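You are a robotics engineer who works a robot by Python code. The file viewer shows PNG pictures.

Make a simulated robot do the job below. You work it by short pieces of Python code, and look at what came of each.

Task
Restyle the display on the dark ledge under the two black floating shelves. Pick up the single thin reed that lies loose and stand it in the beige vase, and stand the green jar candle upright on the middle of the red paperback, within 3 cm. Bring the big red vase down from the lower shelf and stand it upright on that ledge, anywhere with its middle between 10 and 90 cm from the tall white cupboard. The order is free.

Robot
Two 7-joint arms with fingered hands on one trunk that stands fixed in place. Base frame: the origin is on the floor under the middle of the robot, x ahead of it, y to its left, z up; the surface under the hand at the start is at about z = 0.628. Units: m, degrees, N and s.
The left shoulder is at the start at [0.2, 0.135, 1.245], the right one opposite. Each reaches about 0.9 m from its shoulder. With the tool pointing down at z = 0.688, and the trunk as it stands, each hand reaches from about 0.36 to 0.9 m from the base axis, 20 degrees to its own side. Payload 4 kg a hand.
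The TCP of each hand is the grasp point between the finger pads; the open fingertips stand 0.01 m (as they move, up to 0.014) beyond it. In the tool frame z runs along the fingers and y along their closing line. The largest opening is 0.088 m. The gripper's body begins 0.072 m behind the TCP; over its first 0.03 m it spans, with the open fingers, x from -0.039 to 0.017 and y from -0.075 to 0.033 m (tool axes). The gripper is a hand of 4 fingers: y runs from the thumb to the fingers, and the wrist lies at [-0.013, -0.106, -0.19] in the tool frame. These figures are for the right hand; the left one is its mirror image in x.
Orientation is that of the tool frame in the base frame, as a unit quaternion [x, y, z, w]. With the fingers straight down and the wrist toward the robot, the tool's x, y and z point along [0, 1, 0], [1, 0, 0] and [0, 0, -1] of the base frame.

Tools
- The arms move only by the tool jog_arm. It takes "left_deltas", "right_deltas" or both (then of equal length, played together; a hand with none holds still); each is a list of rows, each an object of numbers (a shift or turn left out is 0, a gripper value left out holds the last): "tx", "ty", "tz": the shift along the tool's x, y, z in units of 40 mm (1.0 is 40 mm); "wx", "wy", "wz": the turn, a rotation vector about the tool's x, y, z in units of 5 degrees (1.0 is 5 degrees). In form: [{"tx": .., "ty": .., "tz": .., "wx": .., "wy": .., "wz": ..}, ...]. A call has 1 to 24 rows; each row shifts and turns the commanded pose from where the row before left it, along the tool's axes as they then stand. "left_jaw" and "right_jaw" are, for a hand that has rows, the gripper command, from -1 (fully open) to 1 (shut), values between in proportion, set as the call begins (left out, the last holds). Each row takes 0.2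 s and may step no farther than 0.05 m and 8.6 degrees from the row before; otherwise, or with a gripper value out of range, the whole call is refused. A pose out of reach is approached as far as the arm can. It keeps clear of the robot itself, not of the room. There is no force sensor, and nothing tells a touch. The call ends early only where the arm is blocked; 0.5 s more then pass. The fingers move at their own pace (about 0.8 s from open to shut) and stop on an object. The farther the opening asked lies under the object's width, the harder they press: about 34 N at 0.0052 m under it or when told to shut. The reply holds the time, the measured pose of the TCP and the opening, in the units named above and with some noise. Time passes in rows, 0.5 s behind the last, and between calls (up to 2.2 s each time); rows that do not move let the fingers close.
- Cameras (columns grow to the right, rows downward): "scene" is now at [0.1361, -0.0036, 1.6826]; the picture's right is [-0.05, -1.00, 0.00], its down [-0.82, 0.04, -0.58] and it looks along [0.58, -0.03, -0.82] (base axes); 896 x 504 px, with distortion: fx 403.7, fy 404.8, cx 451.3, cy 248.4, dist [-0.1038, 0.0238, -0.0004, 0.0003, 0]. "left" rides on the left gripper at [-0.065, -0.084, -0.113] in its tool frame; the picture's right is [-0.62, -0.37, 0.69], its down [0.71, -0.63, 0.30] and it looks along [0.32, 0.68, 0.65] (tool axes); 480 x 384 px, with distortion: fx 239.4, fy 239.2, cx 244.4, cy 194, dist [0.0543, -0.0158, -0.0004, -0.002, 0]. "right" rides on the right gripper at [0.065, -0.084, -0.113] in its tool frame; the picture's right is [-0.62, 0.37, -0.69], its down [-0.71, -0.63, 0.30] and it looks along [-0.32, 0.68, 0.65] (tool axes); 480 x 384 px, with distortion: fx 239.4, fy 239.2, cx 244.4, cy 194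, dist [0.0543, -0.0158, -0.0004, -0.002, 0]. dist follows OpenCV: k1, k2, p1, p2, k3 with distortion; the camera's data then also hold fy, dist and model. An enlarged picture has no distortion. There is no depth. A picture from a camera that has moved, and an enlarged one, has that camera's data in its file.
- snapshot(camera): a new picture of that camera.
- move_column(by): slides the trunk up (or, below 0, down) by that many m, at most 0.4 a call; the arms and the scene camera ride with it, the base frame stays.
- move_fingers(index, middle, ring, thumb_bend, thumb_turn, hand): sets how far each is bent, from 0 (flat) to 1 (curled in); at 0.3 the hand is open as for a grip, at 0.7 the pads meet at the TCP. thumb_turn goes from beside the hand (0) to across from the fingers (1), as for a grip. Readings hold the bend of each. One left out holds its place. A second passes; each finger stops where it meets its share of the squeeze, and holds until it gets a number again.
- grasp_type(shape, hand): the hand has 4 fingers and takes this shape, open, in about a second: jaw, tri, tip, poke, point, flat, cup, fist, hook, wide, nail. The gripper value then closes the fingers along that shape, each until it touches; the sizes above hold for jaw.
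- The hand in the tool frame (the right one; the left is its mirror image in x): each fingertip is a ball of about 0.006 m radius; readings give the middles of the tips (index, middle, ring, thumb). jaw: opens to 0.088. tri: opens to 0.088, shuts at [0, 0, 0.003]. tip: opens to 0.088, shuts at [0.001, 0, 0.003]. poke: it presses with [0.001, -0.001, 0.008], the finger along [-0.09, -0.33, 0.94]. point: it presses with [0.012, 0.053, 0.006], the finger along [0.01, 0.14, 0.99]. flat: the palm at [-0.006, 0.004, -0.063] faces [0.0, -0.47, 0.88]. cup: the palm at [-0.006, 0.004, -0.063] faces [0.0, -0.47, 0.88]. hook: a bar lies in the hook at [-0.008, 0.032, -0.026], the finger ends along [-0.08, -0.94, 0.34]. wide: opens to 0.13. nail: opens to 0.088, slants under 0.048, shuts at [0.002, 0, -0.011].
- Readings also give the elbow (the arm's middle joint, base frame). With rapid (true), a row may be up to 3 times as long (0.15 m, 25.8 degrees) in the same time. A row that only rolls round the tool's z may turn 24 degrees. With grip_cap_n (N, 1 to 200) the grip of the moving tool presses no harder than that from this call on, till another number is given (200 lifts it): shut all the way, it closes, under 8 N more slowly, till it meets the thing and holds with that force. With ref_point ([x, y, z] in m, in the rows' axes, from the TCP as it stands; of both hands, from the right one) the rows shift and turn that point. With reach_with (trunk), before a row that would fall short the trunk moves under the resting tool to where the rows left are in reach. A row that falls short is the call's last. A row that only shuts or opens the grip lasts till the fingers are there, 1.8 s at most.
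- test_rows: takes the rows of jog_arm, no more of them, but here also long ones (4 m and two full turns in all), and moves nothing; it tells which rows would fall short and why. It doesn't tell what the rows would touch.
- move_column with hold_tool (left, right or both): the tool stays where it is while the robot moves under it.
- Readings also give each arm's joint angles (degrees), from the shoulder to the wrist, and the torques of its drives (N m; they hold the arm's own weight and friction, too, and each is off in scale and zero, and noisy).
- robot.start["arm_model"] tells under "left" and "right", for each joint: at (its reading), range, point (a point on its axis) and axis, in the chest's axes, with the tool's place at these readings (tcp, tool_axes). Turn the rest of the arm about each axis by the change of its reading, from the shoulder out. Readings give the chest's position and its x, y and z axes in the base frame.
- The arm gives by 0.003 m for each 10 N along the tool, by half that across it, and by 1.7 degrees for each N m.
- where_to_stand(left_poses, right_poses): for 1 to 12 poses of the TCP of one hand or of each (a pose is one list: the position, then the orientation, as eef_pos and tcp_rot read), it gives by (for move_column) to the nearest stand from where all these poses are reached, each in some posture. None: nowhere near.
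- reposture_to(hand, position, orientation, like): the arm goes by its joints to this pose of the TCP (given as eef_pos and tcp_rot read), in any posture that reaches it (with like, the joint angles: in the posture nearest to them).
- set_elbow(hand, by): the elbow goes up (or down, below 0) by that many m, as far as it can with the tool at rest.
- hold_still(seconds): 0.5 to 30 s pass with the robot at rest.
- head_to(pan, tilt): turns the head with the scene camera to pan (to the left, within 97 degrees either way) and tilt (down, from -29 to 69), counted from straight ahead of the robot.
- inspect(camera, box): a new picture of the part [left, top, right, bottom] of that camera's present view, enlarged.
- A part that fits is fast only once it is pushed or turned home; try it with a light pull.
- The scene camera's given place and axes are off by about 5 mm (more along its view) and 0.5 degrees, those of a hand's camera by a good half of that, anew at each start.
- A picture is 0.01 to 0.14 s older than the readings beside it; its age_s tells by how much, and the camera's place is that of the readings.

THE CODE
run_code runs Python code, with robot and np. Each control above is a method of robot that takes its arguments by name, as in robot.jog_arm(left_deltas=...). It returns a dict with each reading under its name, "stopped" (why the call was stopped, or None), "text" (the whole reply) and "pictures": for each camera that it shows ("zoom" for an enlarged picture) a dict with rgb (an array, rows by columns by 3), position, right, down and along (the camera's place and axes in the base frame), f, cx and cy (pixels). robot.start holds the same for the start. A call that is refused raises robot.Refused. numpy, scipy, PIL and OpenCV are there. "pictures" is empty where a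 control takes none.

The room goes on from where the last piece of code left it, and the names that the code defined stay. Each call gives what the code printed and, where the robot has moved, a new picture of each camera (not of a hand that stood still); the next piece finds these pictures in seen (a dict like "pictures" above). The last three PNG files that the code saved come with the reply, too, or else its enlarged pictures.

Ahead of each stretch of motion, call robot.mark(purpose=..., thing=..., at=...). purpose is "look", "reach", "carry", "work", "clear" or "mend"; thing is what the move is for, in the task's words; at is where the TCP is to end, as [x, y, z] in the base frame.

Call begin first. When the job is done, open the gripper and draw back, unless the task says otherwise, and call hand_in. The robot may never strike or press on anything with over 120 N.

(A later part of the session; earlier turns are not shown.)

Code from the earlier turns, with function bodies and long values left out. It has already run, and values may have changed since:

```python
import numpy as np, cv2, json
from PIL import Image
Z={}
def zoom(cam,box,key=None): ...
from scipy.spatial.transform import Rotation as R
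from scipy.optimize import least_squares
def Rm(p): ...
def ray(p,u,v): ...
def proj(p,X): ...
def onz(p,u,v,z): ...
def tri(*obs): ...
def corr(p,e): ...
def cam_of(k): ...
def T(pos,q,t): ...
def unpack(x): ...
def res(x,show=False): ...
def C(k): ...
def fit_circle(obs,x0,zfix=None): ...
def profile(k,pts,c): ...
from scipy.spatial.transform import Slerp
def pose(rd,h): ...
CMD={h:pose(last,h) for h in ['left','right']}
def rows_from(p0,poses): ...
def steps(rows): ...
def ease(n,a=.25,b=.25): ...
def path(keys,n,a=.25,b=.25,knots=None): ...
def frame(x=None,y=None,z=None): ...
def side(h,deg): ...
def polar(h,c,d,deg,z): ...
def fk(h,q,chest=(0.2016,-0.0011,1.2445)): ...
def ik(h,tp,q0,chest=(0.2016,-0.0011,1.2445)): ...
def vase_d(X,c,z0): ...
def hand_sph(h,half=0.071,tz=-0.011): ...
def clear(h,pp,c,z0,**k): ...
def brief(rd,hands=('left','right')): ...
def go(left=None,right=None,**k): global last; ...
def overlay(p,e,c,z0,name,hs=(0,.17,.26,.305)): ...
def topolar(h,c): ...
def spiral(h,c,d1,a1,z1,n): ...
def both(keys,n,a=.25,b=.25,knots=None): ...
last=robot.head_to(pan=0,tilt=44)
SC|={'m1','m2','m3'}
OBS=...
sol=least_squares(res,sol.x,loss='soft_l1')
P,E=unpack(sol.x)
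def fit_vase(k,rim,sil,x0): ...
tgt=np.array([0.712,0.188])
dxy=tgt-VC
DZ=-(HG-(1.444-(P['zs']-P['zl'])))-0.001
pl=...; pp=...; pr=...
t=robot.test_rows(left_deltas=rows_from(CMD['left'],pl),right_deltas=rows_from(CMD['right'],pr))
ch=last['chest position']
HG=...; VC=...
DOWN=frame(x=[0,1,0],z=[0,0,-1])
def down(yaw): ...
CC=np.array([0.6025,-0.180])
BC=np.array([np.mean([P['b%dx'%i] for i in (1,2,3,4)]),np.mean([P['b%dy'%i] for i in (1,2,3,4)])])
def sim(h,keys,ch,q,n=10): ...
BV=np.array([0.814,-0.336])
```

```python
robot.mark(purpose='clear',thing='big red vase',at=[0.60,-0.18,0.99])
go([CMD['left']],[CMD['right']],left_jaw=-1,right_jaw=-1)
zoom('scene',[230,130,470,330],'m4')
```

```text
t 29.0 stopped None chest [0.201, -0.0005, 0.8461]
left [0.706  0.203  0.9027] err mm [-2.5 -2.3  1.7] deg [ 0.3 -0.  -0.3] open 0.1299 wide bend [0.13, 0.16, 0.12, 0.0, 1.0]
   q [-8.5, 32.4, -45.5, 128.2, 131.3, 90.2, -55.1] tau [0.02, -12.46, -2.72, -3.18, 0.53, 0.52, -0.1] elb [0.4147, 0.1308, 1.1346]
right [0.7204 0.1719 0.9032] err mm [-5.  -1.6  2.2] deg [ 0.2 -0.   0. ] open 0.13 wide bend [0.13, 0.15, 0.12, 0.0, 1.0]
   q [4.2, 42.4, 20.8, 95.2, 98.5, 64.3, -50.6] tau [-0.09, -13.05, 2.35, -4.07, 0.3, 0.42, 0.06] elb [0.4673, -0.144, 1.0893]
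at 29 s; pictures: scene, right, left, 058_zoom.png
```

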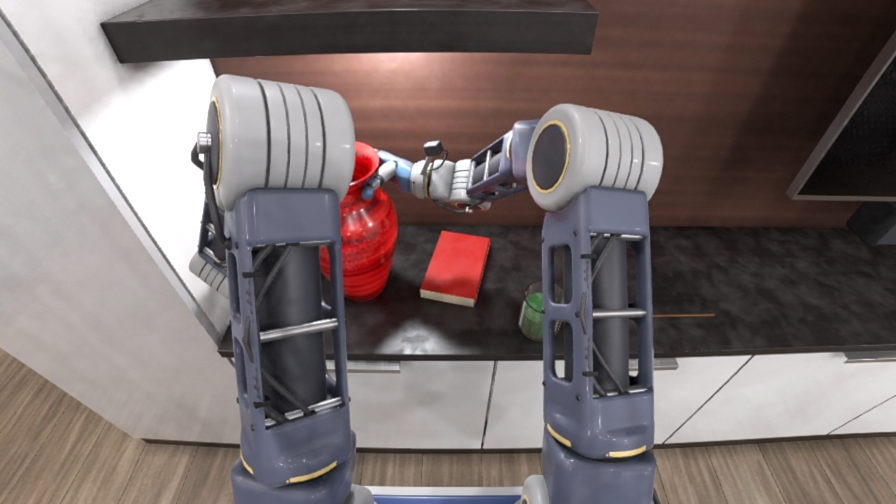

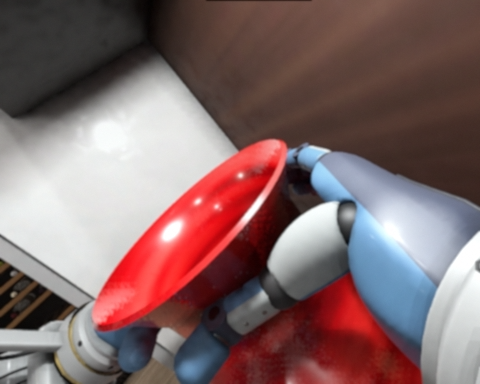

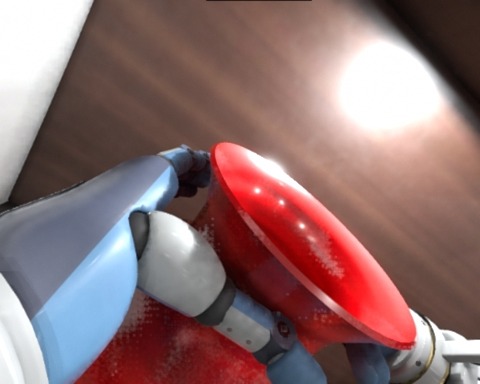

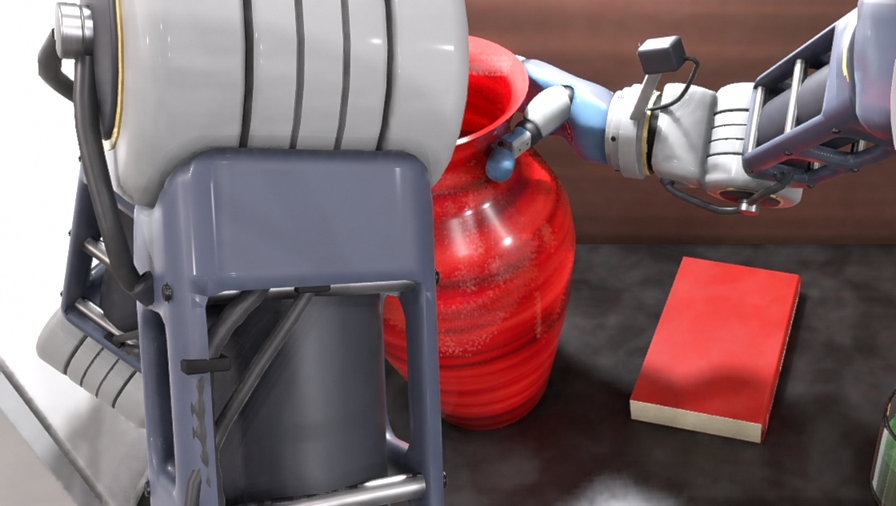

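```python
VC=np.array([0.714,0.188]); ZL=P['zl']
print(topolar('left',VC),topolar('right',VC))
YAW=20; Qc=down(YAW)
CG=np.r_[CC,0]+Qc.apply([.004,0,0])   # TCP so that the jar's axis lies at tool x=-0.004
zL=CMD['left'][0][2]; zR=CMD['right'][0][2]
pl=path([CMD['left'],polar('left',VC,.06,-56,zL),polar('left',VC,.12,-48,zL+.045)],10)
pl+= [pl[-1]]*10
k2=polar('right',VC,.12,106,zR+.004)
pr=path([CMD['right'],polar('right',VC,.06,112,zR),k2,(np.array([CG[0],CG[1],.99]),Qc)],20,.2,.2,knots=[0,.13,.28,1])
cl=np.c_[clear('left',pl,VC,ZL),clear('right',pr,VC,ZL)]; print(cl.round(3).T)
print(steps(rows_from(CMD['left'],pl)),steps(rows_from(CMD['right'],pr)))
t=robot.test_rows(left_deltas=rows_from(CMD['left'],pl),right_deltas=rows_from(CMD['right'],pr)); print(t['text'])
def box_d(X,lo,hi): return np.linalg.norm(np.maximum(0,np.maximum(np.array(lo)-X,X-np.array(hi))),axis=1)
def shelf_clear(h,pp,**k):
    S=hand_sph(h,**k); return np.array([np.min(box_d(Q.apply(S[:,:3])+p,[P['xs'],P['ys'],P['zb']],[P['xw'],P['yc'],P['zs']])-S[:,3]) for p,Q in pp])
print(shelf_clear('right',pr).round(2),shelf_clear('left',pl).round(2))
for h,pq in [('left',pl),('right',pr)]:
    q=last[h+'_joint angles']
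    for i,tp in enumerate(pq):
        q,pts,e=ik(h,tp,q,last['chest position'])
        if i%4==3: print(h,i,q.round(0),'elb',pts[3].round(3),'wr',pts[5].round(3),round(e,4))
```

```text
(np.float64(0.017606194232336895), np.float64(-59.00000000000001), np.float64(-0.004199425647799759)) (np.float64(0.017952688948892), np.float64(115.00000000000003), np.float64(-0.0042175846664277055))
[[0.011 0.017 0.025 0.031 0.038 0.043 0.049 0.057 0.064 0.068 0.068 0.068 0.068 0.068 0.068 0.068 0.068 0.068 0.068 0.068]
 [0.133 0.142 0.152 0.162 0.172 0.182 0.192 0.202 0.21  0.214 0.214 0.214 0.214 0.214 0.214 0.214 0.214 0.214 0.214 0.214]
 [0.066 0.06  0.053 0.047 0.043 0.04  0.038 0.036 0.036 0.036 0.036 0.036 0.036 0.036 0.036 0.036 0.036 0.036 0.036 0.036]
 [0.01  0.015 0.024 0.034 0.049 0.068 0.082 0.095 0.109 0.123 0.137 0.152 0.167 0.183 0.199 0.217 0.235 0.25  0.26  0.266]
 [0.097 0.094 0.09  0.085 0.079 0.075 0.074 0.076 0.079 0.084 0.092 0.101 0.113 0.126 0.142 0.161 0.182 0.199 0.211 0.217]
 [0.253 0.262 0.278 0.3   0.327 0.354 0.376 0.396 0.417 0.437 0.456 0.475 0.494 0.512 0.53  0.547 0.562 0.565 0.567 0.568]]
(np.float64(0.0158), np.float64(1.49)) (np.float64(0.0296), np.float64(7.36))
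every row is in reach
left fingertips at the last pose, as now bent (base frame): [[0.677, 0.331, 0.953], [0.677, 0.33, 0.938], [0.677, 0.334, 0.925], [0.571, 0.238, 0.948]]
right fingertips at the last pose, as now bent (base frame): [[0.663, -0.148, 1.004], [0.669, -0.162, 1.003], [0.672, -0.175, 1.006], [0.531, -0.202, 1.004]]
[0.13 0.13 0.13 0.13 0.13 0.13 0.11 0.1  0.08 0.06 0.04 0.02 0.01 0.01 0.02 0.03 0.04 0.05 0.06 0.06] [0.16 0.17 0.17 0.18 0.19 0.19 0.19 0.18 0.17 0.16 0.16 0.16 0.16 0.16 0.16 0.16 0.16 0.16 0.16 0.16]
left 3 [ -5.  32. -48. 131. 129.  93. -56.] elb [0.415 0.145 1.138] wr [0.485 0.336 0.888] 0.0
left 7 [ -5.  25. -53. 135. 126.  90. -55.] elb [0.374 0.151 1.164] wr [0.44  0.347 0.918] 0.0
left 11 [ -6.  21. -56. 136. 125.  87. -55.] elb [0.351 0.15  1.176] wr [0.428 0.347 0.933] 0.0
left 15 [ -6.  21. -56. 136. 125.  87. -55.] elb [0.351 0.15  1.176] wr [0.428 0.347 0.933] 0.0
left 19 [ -6.  21. -56. 136. 125.  87. -55.] elb [0.351 0.15  1.176] wr [0.428 0.347 0.933] 0.0
right 3 [  8.  42.  19.  96.  98.  66. -51.] elb [ 0.467 -0.161  1.089] wr [ 0.708 -0.089  0.889] 0.0
right 7 [ 14.  35.  13.  97.  89.  65. -49.] elb [ 0.431 -0.183  1.121] wr [ 0.696 -0.176  0.939] 0.0
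right 11 [ 14.  22.   3.  96.  66.  61. -46.] elb [ 0.366 -0.173  1.166] wr [ 0.66  -0.225  1.048] 0.0
right 15 [ 12.   6.  -3. 101.  43.  55. -48.] elb [ 0.274 -0.153  1.201] wr [ 0.579 -0.233  1.139] 0.0
right 19 [ 12.  -6.  -4. 108.  27.  50. -48.] elb [ 0.198 -0.137  1.209] wr [ 0.506 -0.224  1.18 ] 0.0
at 29 s; pictures: scene
```

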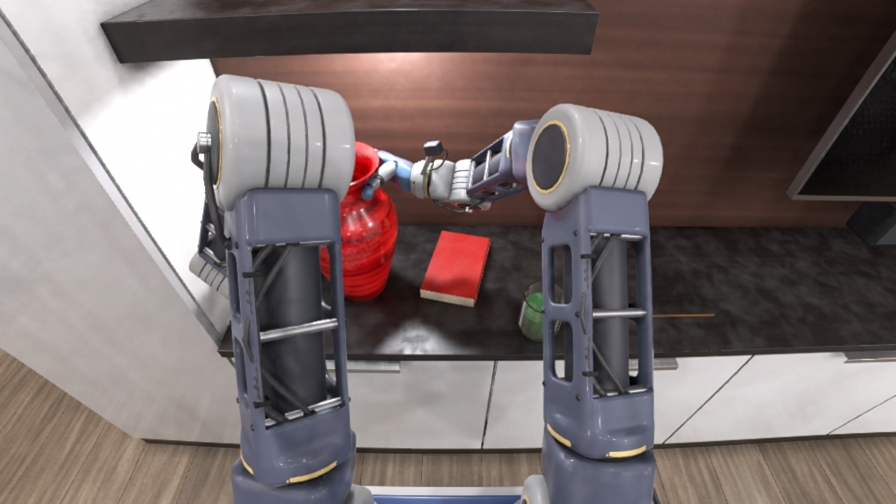

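```python
pl=path([CMD['left'],polar('left',VC,.06,-53,zL),polar('left',VC,.12,-44,zL+.05)],10); pl+=[pl[-1]]*10
k2=polar('right',VC,.125,98,zR+.002)
Qm=Slerp([0,1],R.concatenate([side('right',85),Qc]))(0.42)
pr=path([CMD['right'],polar('right',VC,.06,109,zR),k2,(np.array([.625,-.05,.915]),Qm),(np.array([CG[0],CG[1],.99]),Qc)],20,.2,.2,knots=[0,.12,.27,.6,1])
cl=np.c_[clear('left',pl,VC,ZL),clear('right',pr,VC,ZL)]; print(cl.min(0).round(3))
st=steps(rows_from(CMD['right'],pr)); print(st)
t=robot.test_rows(left_deltas=rows_from(CMD['left'],pl),right_deltas=rows_from(CMD['right'],pr)); print(t['text'])
sc=shelf_clear('right',pr); print(sc.round(2))
for h,pq in [('left',pl),('right',pr)]:
    q=last[h+'_joint angles']
    for i,tp in enumerate(pq):
        q,pts,e=ik(h,tp,q,last['chest position'])
        if i%4==3: print(h,i,q.round(0),'elb',pts[3].round(3),'wr',pts[5].round(3),round(e,4))
if sc.min()>0.04 and cl.min()>0.008 and st[1]<8.6 and 'every row is in reach' in t['text']:
    robot.mark(purpose='clear',thing='big red vase',at=[float(x) for x in pr[-1][0].round(3)])
    go(pl,pr)
```

```text
[0.011 0.134 0.055 0.01  0.088 0.254]
(np.float64(0.0326), np.float64(7.91))
every row is in reach
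left fingertips at the last pose, as now bent (base frame): [[0.667, 0.328, 0.958], [0.667, 0.328, 0.943], [0.667, 0.331, 0.93], [0.568, 0.228, 0.952]]
right fingertips at the last pose, as now bent (base frame): [[0.663, -0.148, 1.004], [0.669, -0.162, 1.003], [0.672, -0.175, 1.006], [0.531, -0.202, 1.004]]
[0.13 0.13 0.13 0.13 0.13 0.13 0.12 0.11 0.12 0.12 0.13 0.12 0.12 0.11 0.1  0.09 0.08 0.07 0.07 0.06]
left 3 [ -6.  31. -48. 134. 132.  92. -57.] elb [0.408 0.14  1.143] wr [0.476 0.324 0.889] 0.0
left 7 [ -8.  22. -54. 139. 130.  86. -58.] elb [0.355 0.144 1.174] wr [0.43  0.329 0.921] 0.0
left 11 [-10.  16. -56. 140. 128.  81. -58.] elb [0.324 0.145 1.187] wr [0.418 0.327 0.938] 0.0
left 15 [-10.  16. -56. 140. 128.  81. -58.] elb [0.324 0.145 1.187] wr [0.418 0.327 0.938] 0.0
left 19 [-10.  16. -56. 140. 128.  81. -58.] elb [0.324 0.145 1.187] wr [0.418 0.327 0.938] 0.0
right 3 [  9.  40.  19. 101. 103.  64. -55.] elb [ 0.456 -0.164  1.101] wr [ 0.688 -0.092  0.889] 0.0
right 7 [ 17.  26.  14. 115. 102.  61. -62.] elb [ 0.386 -0.182  1.154] wr [ 0.62  -0.177  0.933] 0.0
right 11 [ 21.   6.   7. 126.  83.  53. -64.] elb [ 0.268 -0.157  1.202] wr [ 0.524 -0.22   1.019] 0.0
right 15 [ 22.  -3.   4. 115.  48.  50. -53.] elb [ 0.217 -0.139  1.208] wr [ 0.512 -0.233  1.122] 0.0
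right 19 [ 23.  -6.   6. 108.  29.  51. -50.] elb [ 0.199 -0.131  1.209] wr [ 0.506 -0.224  1.18 ] 0.0
t 33.5 stopped None chest [0.2009, -0.0009, 0.8442]
left [0.6256 0.2716 0.9518] err mm [-2.1  0.2  0.8] deg [-0.   0.2  0.1] open 0.1299 wide bend [0.13, 0.16, 0.12, 0.0, 1.0]
   q [-9.0, 14.6, -55.7, 140.3, 127.8, 79.9, -58.2] tau [0.09, -7.64, -1.13, -3.54, 0.48, 0.52, -0.09] elb [0.3142, 0.1463, 1.1896]
right [ 0.596  -0.1776  0.9934] err mm [-5.1 -1.4  3.4] deg [-0.1 -0.1 -0.2] open 0.1299 wide bend [0.13, 0.15, 0.12, 0.0, 1.0]
   q [23.4, -7.2, 5.9, 108.1, 28.7, 51.5, -49.8] tau [0.1, -3.94, -0.03, -5.15, 0.29, -0.51, 0.09] elb [0.1943, -0.1288, 1.2085]
at 33 s; pictures: scene, right, left
```

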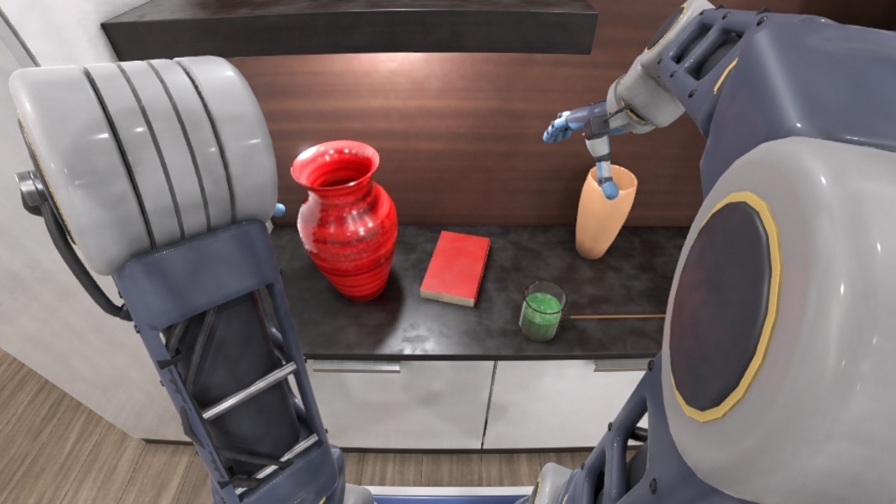

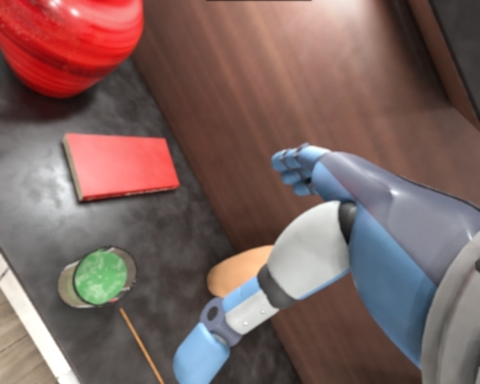

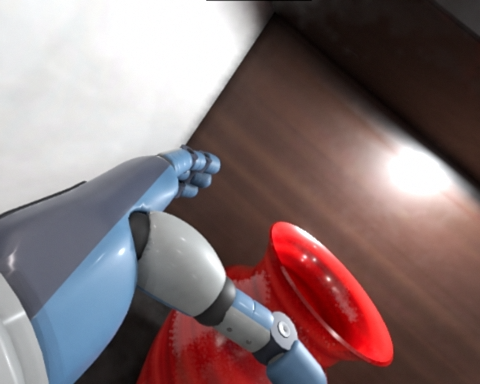

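```python
SC|={'n1','n2'}
zoom('scene',[500,150,700,350],'n1'); zoom('right',[40,115,200,215],'r5'); zoom('right',[35,235,195,384],'r6')
```

```text
at 33 s; pictures: 065_zoom.png, 066_zoom.png, 067_zoom.png
```

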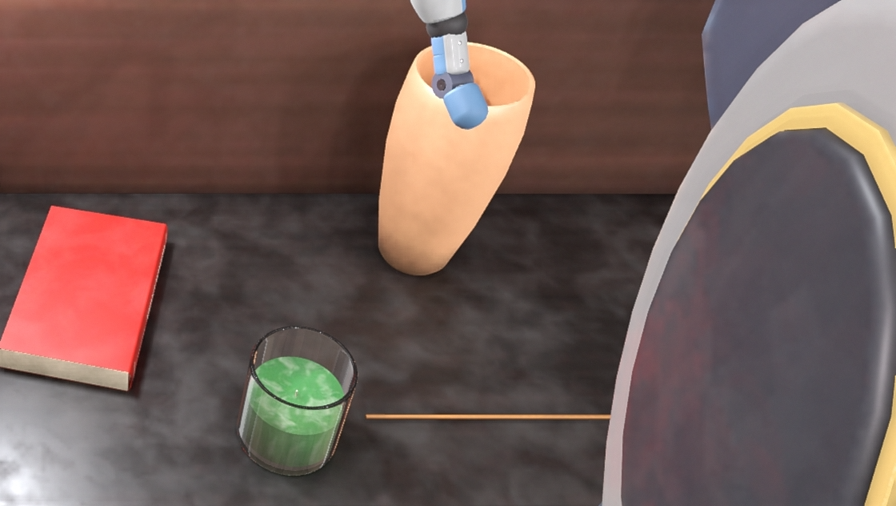

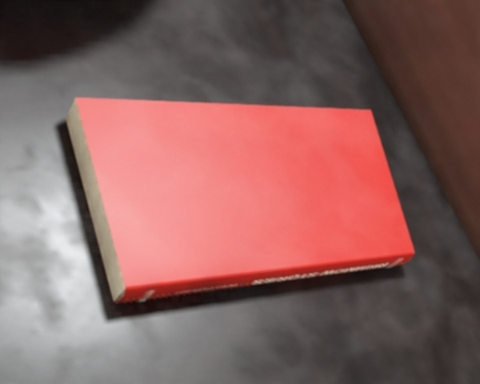

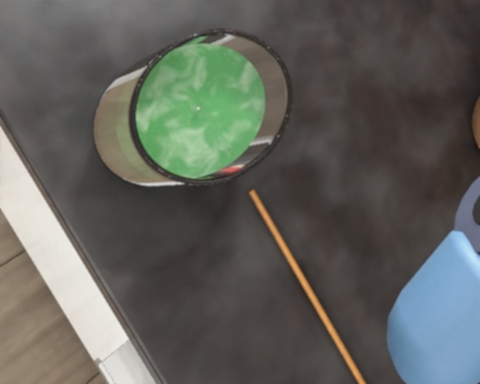

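```python
OBS+=[('r5',371,110,lambda P:[P['b1x'],P['b1y'],P['zk']]),('r5',414,253,lambda P:[P['b2x'],P['b2y'],P['zk']]),
('r5',76,98,lambda P:[P['b3x'],P['b3y'],P['zk']]),('r5',125,288,lambda P:[P['b4x'],P['b4y'],P['zk']]),('r5',66,120,lambda P:[P['b3x'],P['b3y'],P['zl']]),
('r6',252,191,lambda P:[P['r1x'],P['r1y'],P['zl']+.002]),('r6',196,108,lambda P:[P['wx'],P['wy'],P['wz']]),
('n1',366,416,lambda P:[P['r1x'],P['r1y'],P['zl']+.002]),('n1',297,393,lambda P:[P['wx'],P['wy'],P['wz']]),('n1',474,76,lambda P:[P['vx'],P['vy'],P['vz']])]
sol=least_squares(res,sol.x,loss='soft_l1'); P,E=unpack(sol.x); res(sol.x,True)
print({k:round(float(v),4) for k,v in P.items()})
for c_ in E: print(c_,np.degrees(E[c_][:3]),E[c_][3:])
cf=fit_circle([('m1',[(556,217),(489,270),(648,290),(580,339),(515,229),(615,233),(632,322),(515,315)]),('r6',[(225,30),(292,100),(205,185),(129,112),(160,55),(272,52),(265,157),(148,163)])],[.6,-.18,.04,.71]); print('candle',cf)
print('beige',fit_circle([('bv',[(420,69),(339,125),(531,160),(450,217),(380,76),(480,86),(515,115),(510,198),(385,200),(352,168),(350,96)]),('n1',[(535,87),(413,66),(500,110),(485,45),(520,62),(428,48),(525,103)])],[.81,-.33,.04,.84]))
robot.mark(purpose='reach',thing='green jar candle',at=[0.601,-0.176,0.698])
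last=robot.move_column(by=-0.2,hold_tool='left')
def sync(rd,hands=('left','right')):
    for h in hands: CMD[h]=pose(rd,h)
CMD['right']=(CMD['right'][0]+[0,0,-.2],CMD['right'][1]); brief(last)
```

```text
ft rf [-10.8148  -0.6233]
ft rf [3.2764 5.2125]
ft v2 [ 5.7447 -3.2708]
ft v2 [-1.1371  1.3719]
ft v4 [ 2.9921 -1.0551]
ft v4 [-3.5892  4.1884]
{'zl': 0.6278, 'xw': 0.8999, 'xf': 0.5381, 'yc': 0.4485, 'xs': 0.682, 'zs': 1.1701, 'zb': 1.1189, 'ys': -0.1886, 'zk': 0.6541, 'b1x': 0.8533, 'b1y': 0.0148, 'b2x': 0.8269, 'b2y': -0.0965, 'b3x': 0.673, 'b3y': 0.0566, 'b4x': 0.6472, 'b4y': -0.0535, 'r1x': 0.6201, 'r1y': -0.249, 'r2x': 0.6196, 'r2y': -0.5602, 'vx': 0.8143, 'vy': -0.3365, 'vz': 0.8337, 'wx': 0.6024, 'wy': -0.1799, 'wz': 0.6826}
scene [-0.5439 -0.0048 -0.0443] [ 0.007   0.0059 -0.0023]
left [ 0.1196 -0.1138 -0.108 ] [-0.0008 -0.001   0.0036]
right [ 0.1593 -0.0711  0.0083] [-0.0023  0.0001 -0.0037]
candle (array([ 0.6027, -0.1805,  0.0398,  0.7177]), array([ 0.3,  1.7, -0.4, -0. , -0.1,  1. , -0.5,  0.8, -0.6,  0.2,  0.4, -0. , -1. , -1.5,  0.2, -0.4]))
beige (array([ 0.8147, -0.3362,  0.0478,  0.8337]), array([ 0.1, -0.6, -0. , -0.4,  0.2, -1.2, -1.1, -0. , -0.5, -1.5,  0.4, -0.1,  1. ,  1.2,  1.5, -0.3,  0.3,  1.1]))
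t 37.0 stopped None chest [0.2004, 0.0014, 0.6452]
left [0.6259 0.2705 0.9537] err mm [-1.8 -0.9  2.7] deg [-0.   0.2  0.1] open 0.1299 wide bend [0.13, 0.16, 0.12, 0.0, 1.0]
   q [-18.7, -17.3, -48.1, 118.5, 101.4, 34.7, -29.4] tau [0.27, -0.8, 2.22, -4.84, 0.53, 0.36, -0.12] elb [0.1302, 0.1903, 0.9954]
right [ 0.5954 -0.1772  0.7946] err mm [-5.7 -1.   4.6] deg [ 0.1 -0.1 -0.2] open 0.1299 wide bend [0.13, 0.15, 0.12, 0.0, 1.0]
   q [24.3, -7.3, 6.8, 108.1, 28.9, 51.6, -49.8] tau [-0.14, -4.12, 0.21, -4.81, 0.28, -0.54, 0.08] elb [0.1944, -0.126, 1.0087]
at 37 s; pictures: scene, right
```

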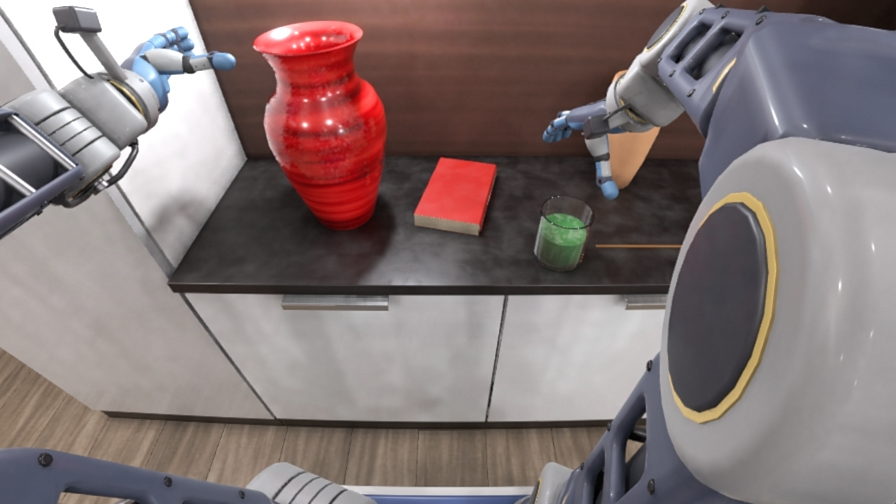

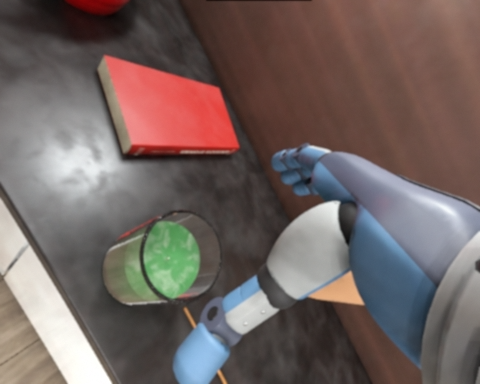

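```python
Z['r7']=seen['right']
cf=fit_circle([('r7',[(181,211),(221,256),(175,300),(140,255),(152,223),(209,224),(209,289),(150,286)])],[.6,-.18,.04],0.718); print(cf)
CC=(cf[0][:2]+np.array([0.6027,-0.1805]))/2; print(CC)
sync(last)
CG=np.r_[CC,0.697]+Qc.apply([.005,0,0])
if np.linalg.norm(cf[0][:2]-[0.6027,-0.1805])<0.005:
    pr=path([CMD['right'],(CG+[0,0,.04],Qc),(CG,Qc)],7,.2,.4)
    robot.mark(purpose='reach',thing='green jar candle',at=[float(x) for x in CG.round(3)])
    go(right=pr,right_jaw=-0.6); print(last['right_fingertips'])
    zoom('scene',[490,130,690,290],'n2')
```

```text
(array([ 0.6051, -0.1793,  0.039 ]), array([-0.8,  0.5, -1.1,  0.5,  0.5, -0.2,  0.4,  0.2]))
[ 0.6039 -0.1799]
t 39.4 stopped None chest [0.2004, 0.0014, 0.6452]
right [ 0.6014 -0.1745  0.694 ] err mm [-0.8  0.7 -3. ] deg [-0.1 -0.1  0.2] open 0.1018 wide bend [0.25, 0.25, 0.23, 0.03, 0.98]
   q [22.0, -2.4, 5.8, 121.6, 38.3, 35.7, -63.0] tau [-0.45, -5.15, 0.35, -4.92, 0.14, -0.39, 0.18] elb [0.2186, -0.1399, 1.0073]
[[0.0049, 0.0573, -0.0022], [-0.0089, 0.0587, -0.0011], [-0.0236, 0.0595, -0.004], [0.0014, -0.0573, -0.0019]]
at 39 s; pictures: scene, right, 071_zoom.png
```

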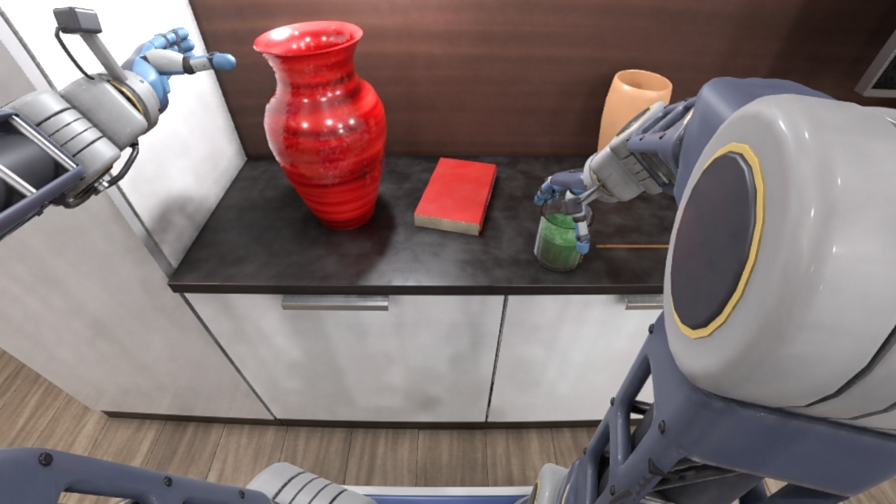

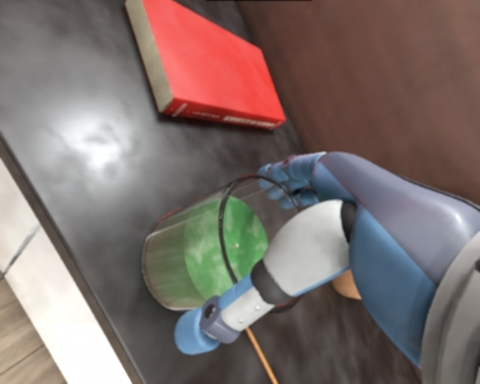

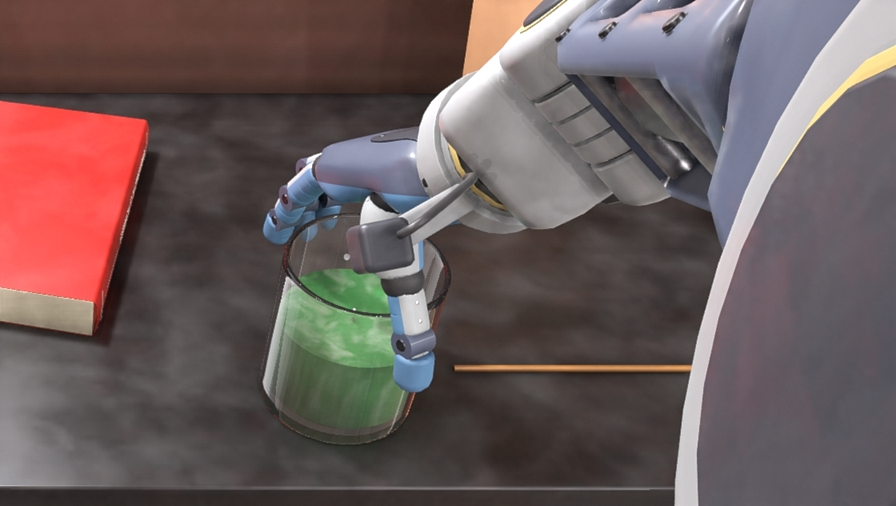

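```python
go(right=[CMD['right']],right_jaw=1,grip_cap_n=18); gC=last; print(last['right_fingertips'])
zoom('scene',[490,130,690,290],'n2')
```

```text
t 40.5 stopped None chest [0.2004, 0.0014, 0.6452]
right [ 0.6016 -0.1743  0.6944] err mm [-0.6  0.9 -2.6] deg [-0.1 -0.1  0.2] open 0.0918 wide bend [0.29, 0.36, 0.37, 0.04, 0.97]
   q [22.0, -2.5, 5.9, 121.5, 38.3, 35.8, -63.0] tau [0.35, -4.62, 0.03, -4.18, 0.05, -0.24, 0.08] elb [0.2205, -0.1403, 1.0101]
[[0.0052, 0.0511, 0.0028], [-0.0091, 0.0436, 0.0028], [-0.0232, 0.044, 0.001], [0.0001, -0.0576, -0.0022]]
at 41 s; pictures: scene, right, 074_zoom.png
```

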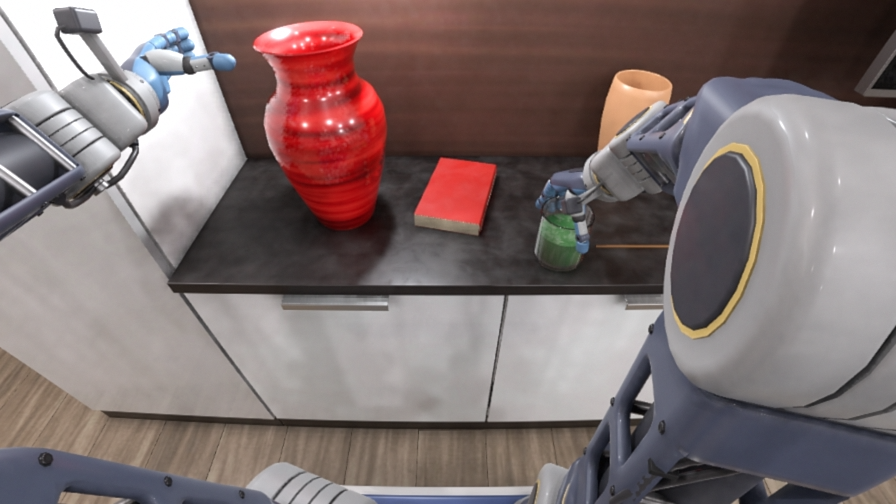

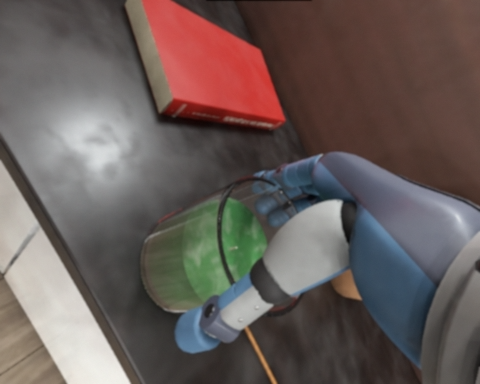

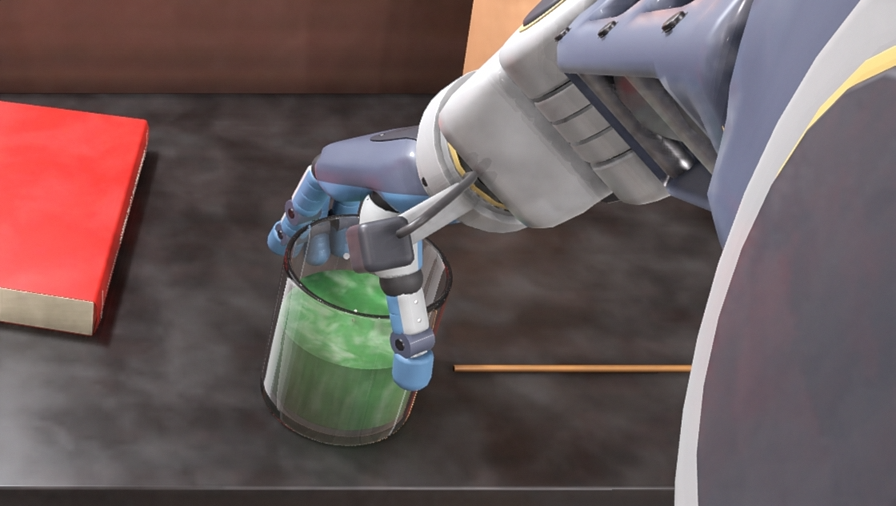

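```python
zoom('right',[130,140,350,370],'r8'); zoom('scene',[520,165,620,280],'n3'); SC.add('n3')
def circ(p,e,c,r_,zs,name,extra=None):
    q=corr(p,e); im=p['rgb'].copy(); sc=2 if im.shape[1]<600 else 1
    im=cv2.resize(im,None,fx=sc,fy=sc,interpolation=cv2.INTER_CUBIC); th=np.linspace(0,2*np.pi,72)
    for z in zs:
        for u,v in proj(q,np.c_[c[0]+r_*np.cos(th),c[1]+r_*np.sin(th),np.full(72,z)]): cv2.circle(im,(int((u+.5)*sc),int((v+.5)*sc)),1,(255,255,0),-1)
    if extra is not None:
        for u,v in proj(q,extra): cv2.circle(im,(int((u+.5)*sc),int((v+.5)*sc)),3,(255,0,255),-1)
    Image.fromarray(im).save(name)
p,Q=pose(last,'right'); tips=p+Q.apply(last['right_fingertips'])
circ(Z['r8'],E['right'],CC,.04,[ZL,.718],'o1.png',tips); circ(Z['n3'],E['scene'],CC,.04,[ZL,.718],'o2.png',tips)
```

```text
at 41 s; pictures: o1.png, o2.png
```

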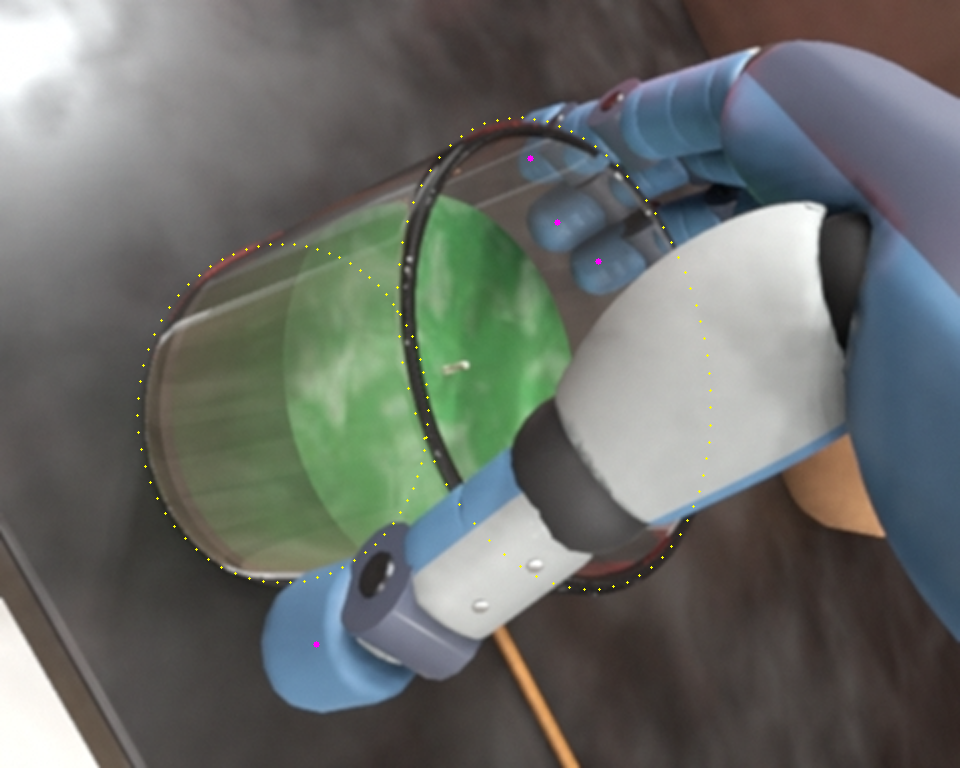

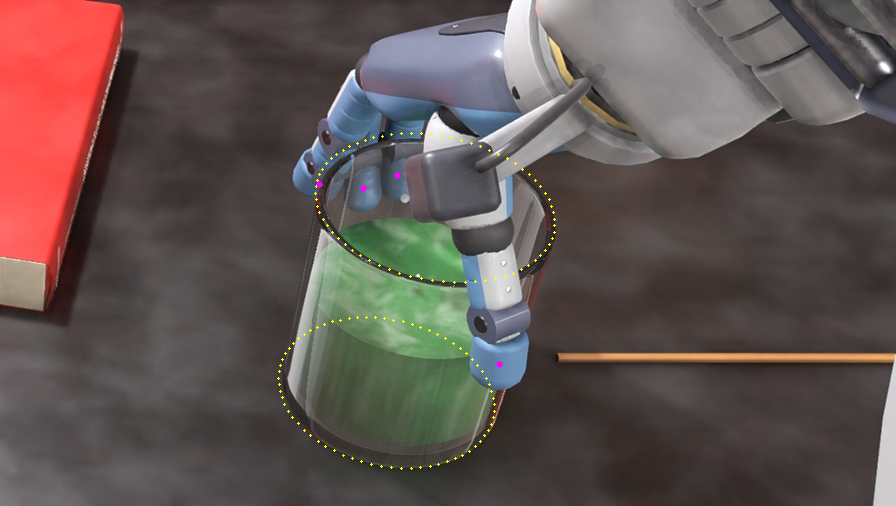

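```python
robot.mark(purpose='carry',thing='green jar candle',at=[0.748,-0.015,0.722])
go(right=path([CMD['right'],(CMD['right'][0]+[0,0,.016],CMD['right'][1])],3)); print(last['right_fingertips'])
zoom('right',[130,140,350,370],'r9'); zoom('scene',[520,155,620,275],'n3')
p,Q=pose(last,'right'); tips=p+Q.apply(last['right_fingertips']); dz=p[2]-gC['right_eef_pos'][2]; print(dz)
CC2=np.array([0.6025,-0.181])
circ(Z['r9'],E['right'],CC2,.04,[ZL+dz,.718+dz],'o1.png',tips); circ(Z['n3'],E['scene'],CC2,.04,[ZL+dz,.718+dz],'o2.png',tips)
```

```text
t 41.9 stopped None chest [0.2004, 0.0013, 0.6451]
right [ 0.6036 -0.1741  0.7108] err mm [ 1.4  1.1 -2.2] deg [-0.1 -0.1  0.2] open 0.0719 wide bend [0.35, 0.37, 0.39, 0.38, 0.97]
   q [22.2, -3.4, 5.9, 119.2, 35.8, 38.5, -59.9] tau [-0.04, -6.19, 0.1, -5.74, 0.44, -0.59, 0.17] elb [0.2152, -0.1361, 1.0092]
[[0.0057, 0.0455, 0.0027], [-0.0089, 0.0426, 0.0041], [-0.0225, 0.0395, 0.0], [0.0021, -0.0457, 0.002]]
0.01639999999999997
at 42 s; pictures: scene, right, o1.png, o2.png
```

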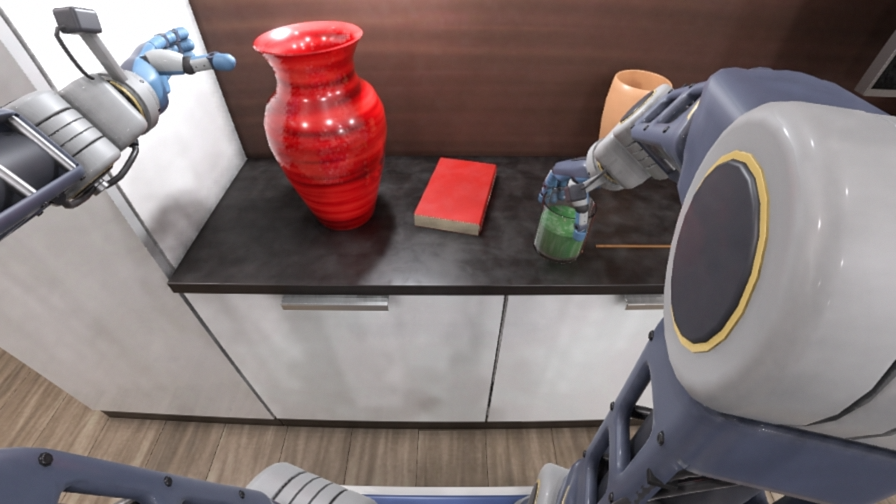

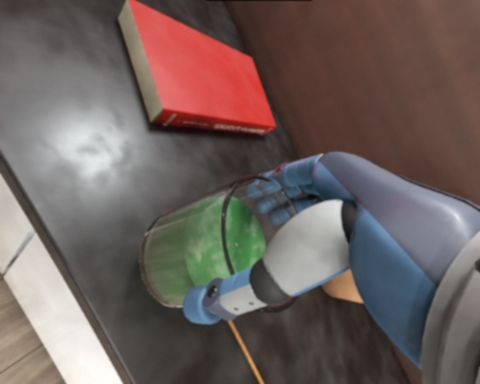

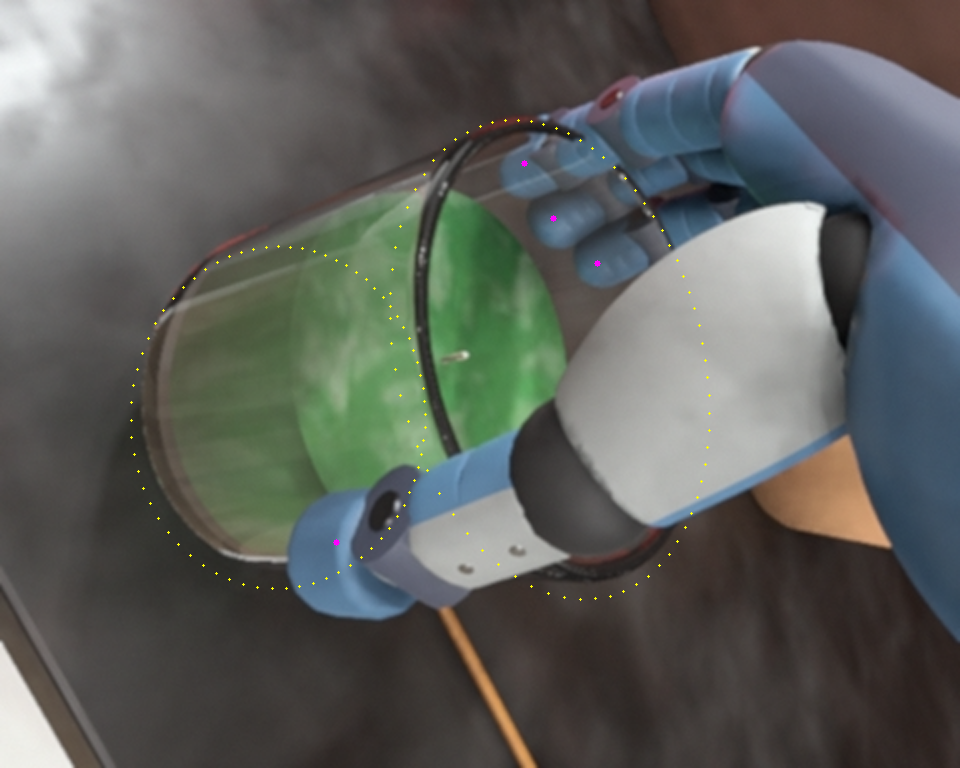

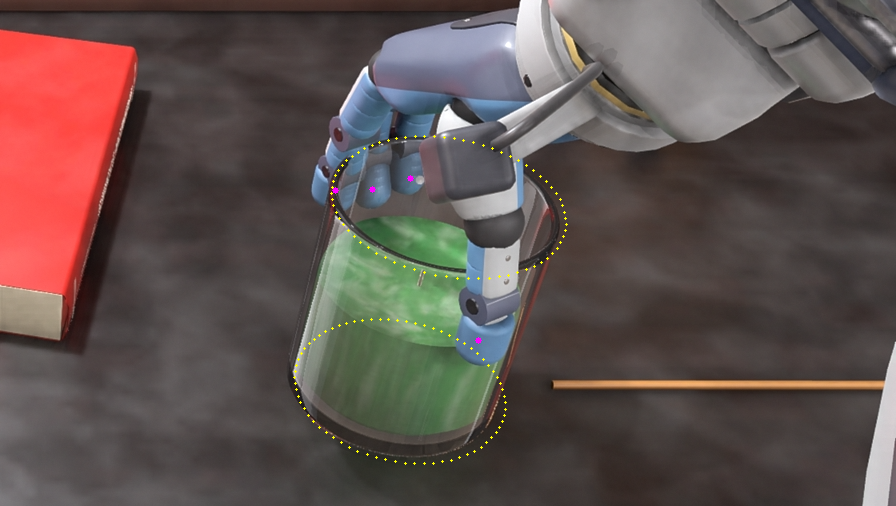

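```python
def fit_cyl(obs,x0,Rr=.04,H=.090):
    def f(x):
        Q=R.from_rotvec([x[3],x[4],0]); o=[]
        for k,h_,pts in obs:
            p=C(k)
            for u,v in pts:
                o_,d=ray(p,u,v); o2=Q.inv().apply(o_-x[:3]); d2=Q.inv().apply(d); X=o2+d2*(h_*H-o2[2])/d2[2]; o.append(np.hypot(X[0],X[1])-Rr)
        return np.array(o)*1000
    s=least_squares(f,x0,x_scale=[1,1,1,10,10]); return s.x[:3],np.degrees(s.x[3:]),s.fun.round(1)
half=lambda L:[(u/2,v/2) for u,v in L]
jf=fit_cyl([('r9',1,half([(414,280),(432,190),(480,130),(530,119),(424,380),(446,450),(585,580),(640,563),(620,168),(660,222)])),('r9',0,half([(141,400),(152,335),(160,475),(200,535),(250,561)])),
 ('n3',1,[(333,192),(380,141),(560,225),(535,255),(460,271),(400,260),(352,228)]),('n3',0,[(289,372),(310,420),(360,449),(410,458),(460,448)])],[.603,-.18,.644,0,0])
print(jf); p,Q=pose(last,'right'); print('in tool',Q.inv().apply(jf[0]-p))
BC=np.array([np.mean([P['b%dx'%i] for i in (1,2,3,4)]),np.mean([P['b%dy'%i] for i in (1,2,3,4)])]); print(BC)
print('book now',onz(C('n3'),136,47,P['zk']),onz(C('n3'),66,296,P['zk']))
```

```text
(array([ 0.6072, -0.1794,  0.6415]), array([1.5981, 0.8403]), array([-0.4, -0.1,  0.2, -0.1, -0.4, -0. ,  0.7,  0.4, -0.1,  0.5,  0.3,  0.5, -0.5,  0. , -0.2, -0.8, -1.3, -0.2, -1.2, -0.2,  1.2, -0. , -0.5,  0.5,  0.1,
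       -0.2, -0.7]))
in tool [-0.0061  0.0015  0.0693]
[ 0.7501 -0.0196]
book now [ 0.8263 -0.0963  0.6541] [ 0.6453 -0.0538  0.6541]
at 42 s; pictures: none, as the robot has not moved
```

```python
base=np.array([0.6072,-0.1794,0.6425]); Qt=R.from_rotvec(np.radians([-1.4,-0.7,0]))
pC,QC=CMD['right']
def at(b,Qx): return (np.array(b)+Qx.apply(pC-base),Qx*QC)
tb=np.r_[BC,P['zk']-0.001]
keys=[CMD['right'],at([.615,-.170,.668],R.identity()),at([.68,-.098,.685],Qt),at([*(BC-.004),.672],Qt),at(tb,Qt)]
pr=path(keys,15,.15,.4,knots=[0,.14,.5,.87,1])
print(np.array([p for p,_ in pr]).round(3).T,clear('right',pr,np.array([.711,.186]),ZL,half=.05,tz=0).min(0))
t=robot.test_rows(right_deltas=rows_from(CMD['right'],pr)); print(t['text'])
robot.mark(purpose='carry',thing='green jar candle',at=[float(x) for x in pr[-1][0].round(3)])
go(right=pr); print(last['right_fingertips'])
zoom('right',[130,140,350,370],'r10'); zoom('scene',[390,100,550,240],'n4'); SC.add('n4')
```

```text
[[ 0.603  0.608  0.616  0.63   0.647  0.665  0.681  0.699  0.717  0.732  0.74   0.742  0.744  0.744  0.744]
 [-0.174 -0.168 -0.159 -0.143 -0.123 -0.103 -0.084 -0.064 -0.043 -0.026 -0.018 -0.016 -0.014 -0.014 -0.014]
 [ 0.721  0.735  0.743  0.749  0.753  0.755  0.755  0.754  0.751  0.747  0.743  0.738  0.731  0.726  0.723]] [0.0651 0.0936 0.4031]
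every row is in reach
right fingertips at the last pose, as now bent (base frame): [[0.786, 0.008, 0.718], [0.788, -0.007, 0.717], [0.791, -0.021, 0.722], [0.703, -0.027, 0.719]]
t 45.2 stopped None chest [0.2005, 0.0014, 0.6452]
right [ 0.7466 -0.0125  0.7233] err mm [ 2.3  1.2 -0.1] deg [-0.  -0.1  0.4] open 0.0743 wide bend [0.32, 0.38, 0.39, 0.38, 0.97]
   q [1.8, 17.3, 15.0, 91.9, 0.0, 34.2, -9.8] tau [-0.41, -9.39, 0.46, -4.98, -0.09, -0.92, 0.17] elb [0.3398, -0.1286, 0.9758]
[[0.0044, 0.0479, 0.0034], [-0.0089, 0.0405, 0.0039], [-0.023, 0.0407, -0.0006], [0.0009, -0.0467, 0.0014]]
at 45 s; pictures: scene, right, 084_zoom.png, 085_zoom.png
```

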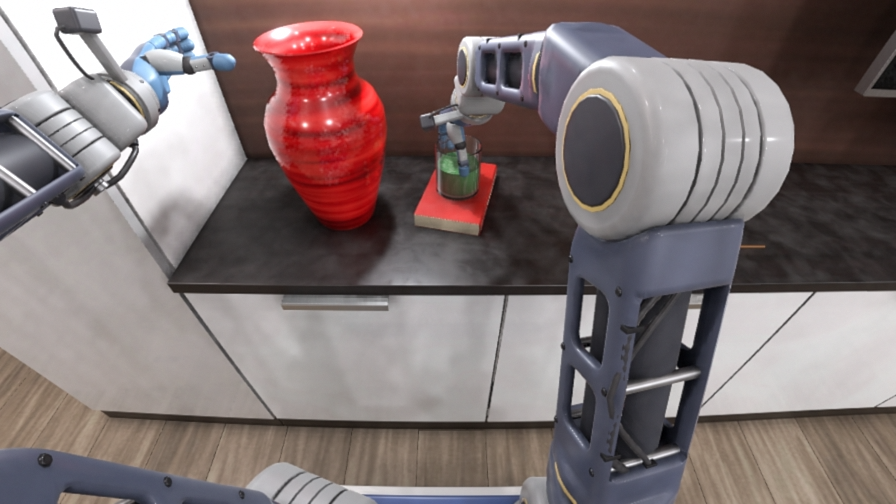

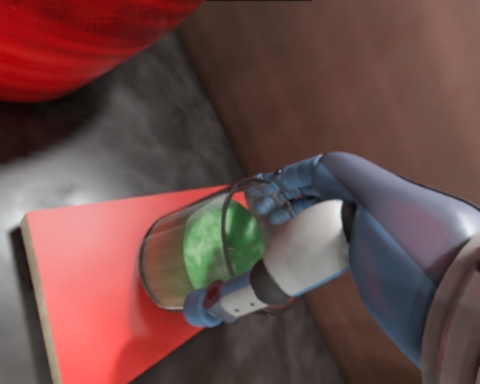

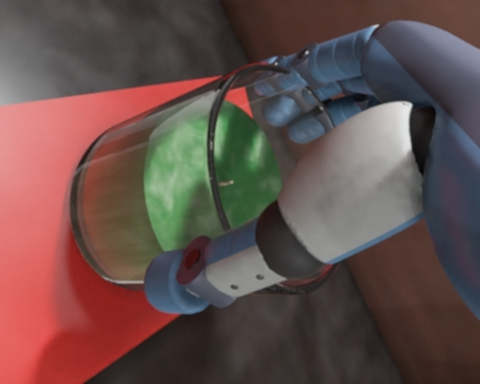

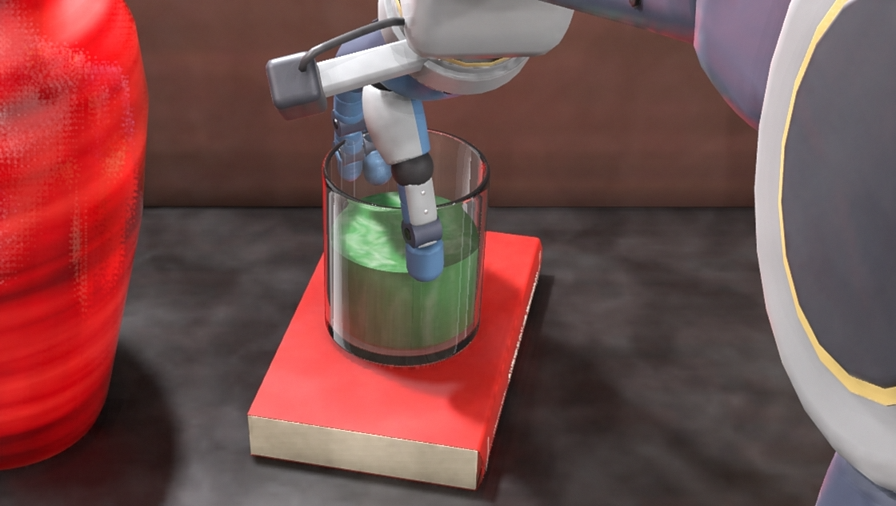

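```python
jf=fit_cyl([('r10',1,[(210,140),(219,92),(243,66),(270,62),(215,195),(226,228),(295,293),(322,283)]),('r10',0,[(70,202),(77,168),(80,242),(100,270),(125,285)]),
 ('n4',1,[(322,168),(491,170),(450,204),(370,205),(340,192),(478,192),(450,134)]),('n4',0,[(325,320),(345,348),(400,365),(450,355),(477,330)])],[.75,-.02,.654,0,0])
print(jf, 'book centre',BC,P['zk'])
print('book corners',onz(C('n4'),541,237,P['zk']),onz(C('n4'),248,415,P['zk']),onz(C('n4'),479,451,P['zk']))
```

```text
(array([ 0.7497, -0.0181,  0.6534]), array([0.8804, 0.3693]), array([-0.7,  0.5,  0.4,  0. , -0.6, -0.5,  0.9,  0.7,  0.2, -0.3, -0.2,  0.3,  1.1,  0.4,  0.2, -0. ,  0.7,  0.5,  0.7, -3.1, -0.2, -1.8, -1.6, -1.8, -0.4])) book centre [ 0.7501 -0.0196] 0.6540948687885348
book corners [ 0.8268 -0.0966  0.6541] [0.6718 0.0566 0.6541] [ 0.6457 -0.0532  0.6541]
at 45 s; pictures: none, as the robot has not moved
```

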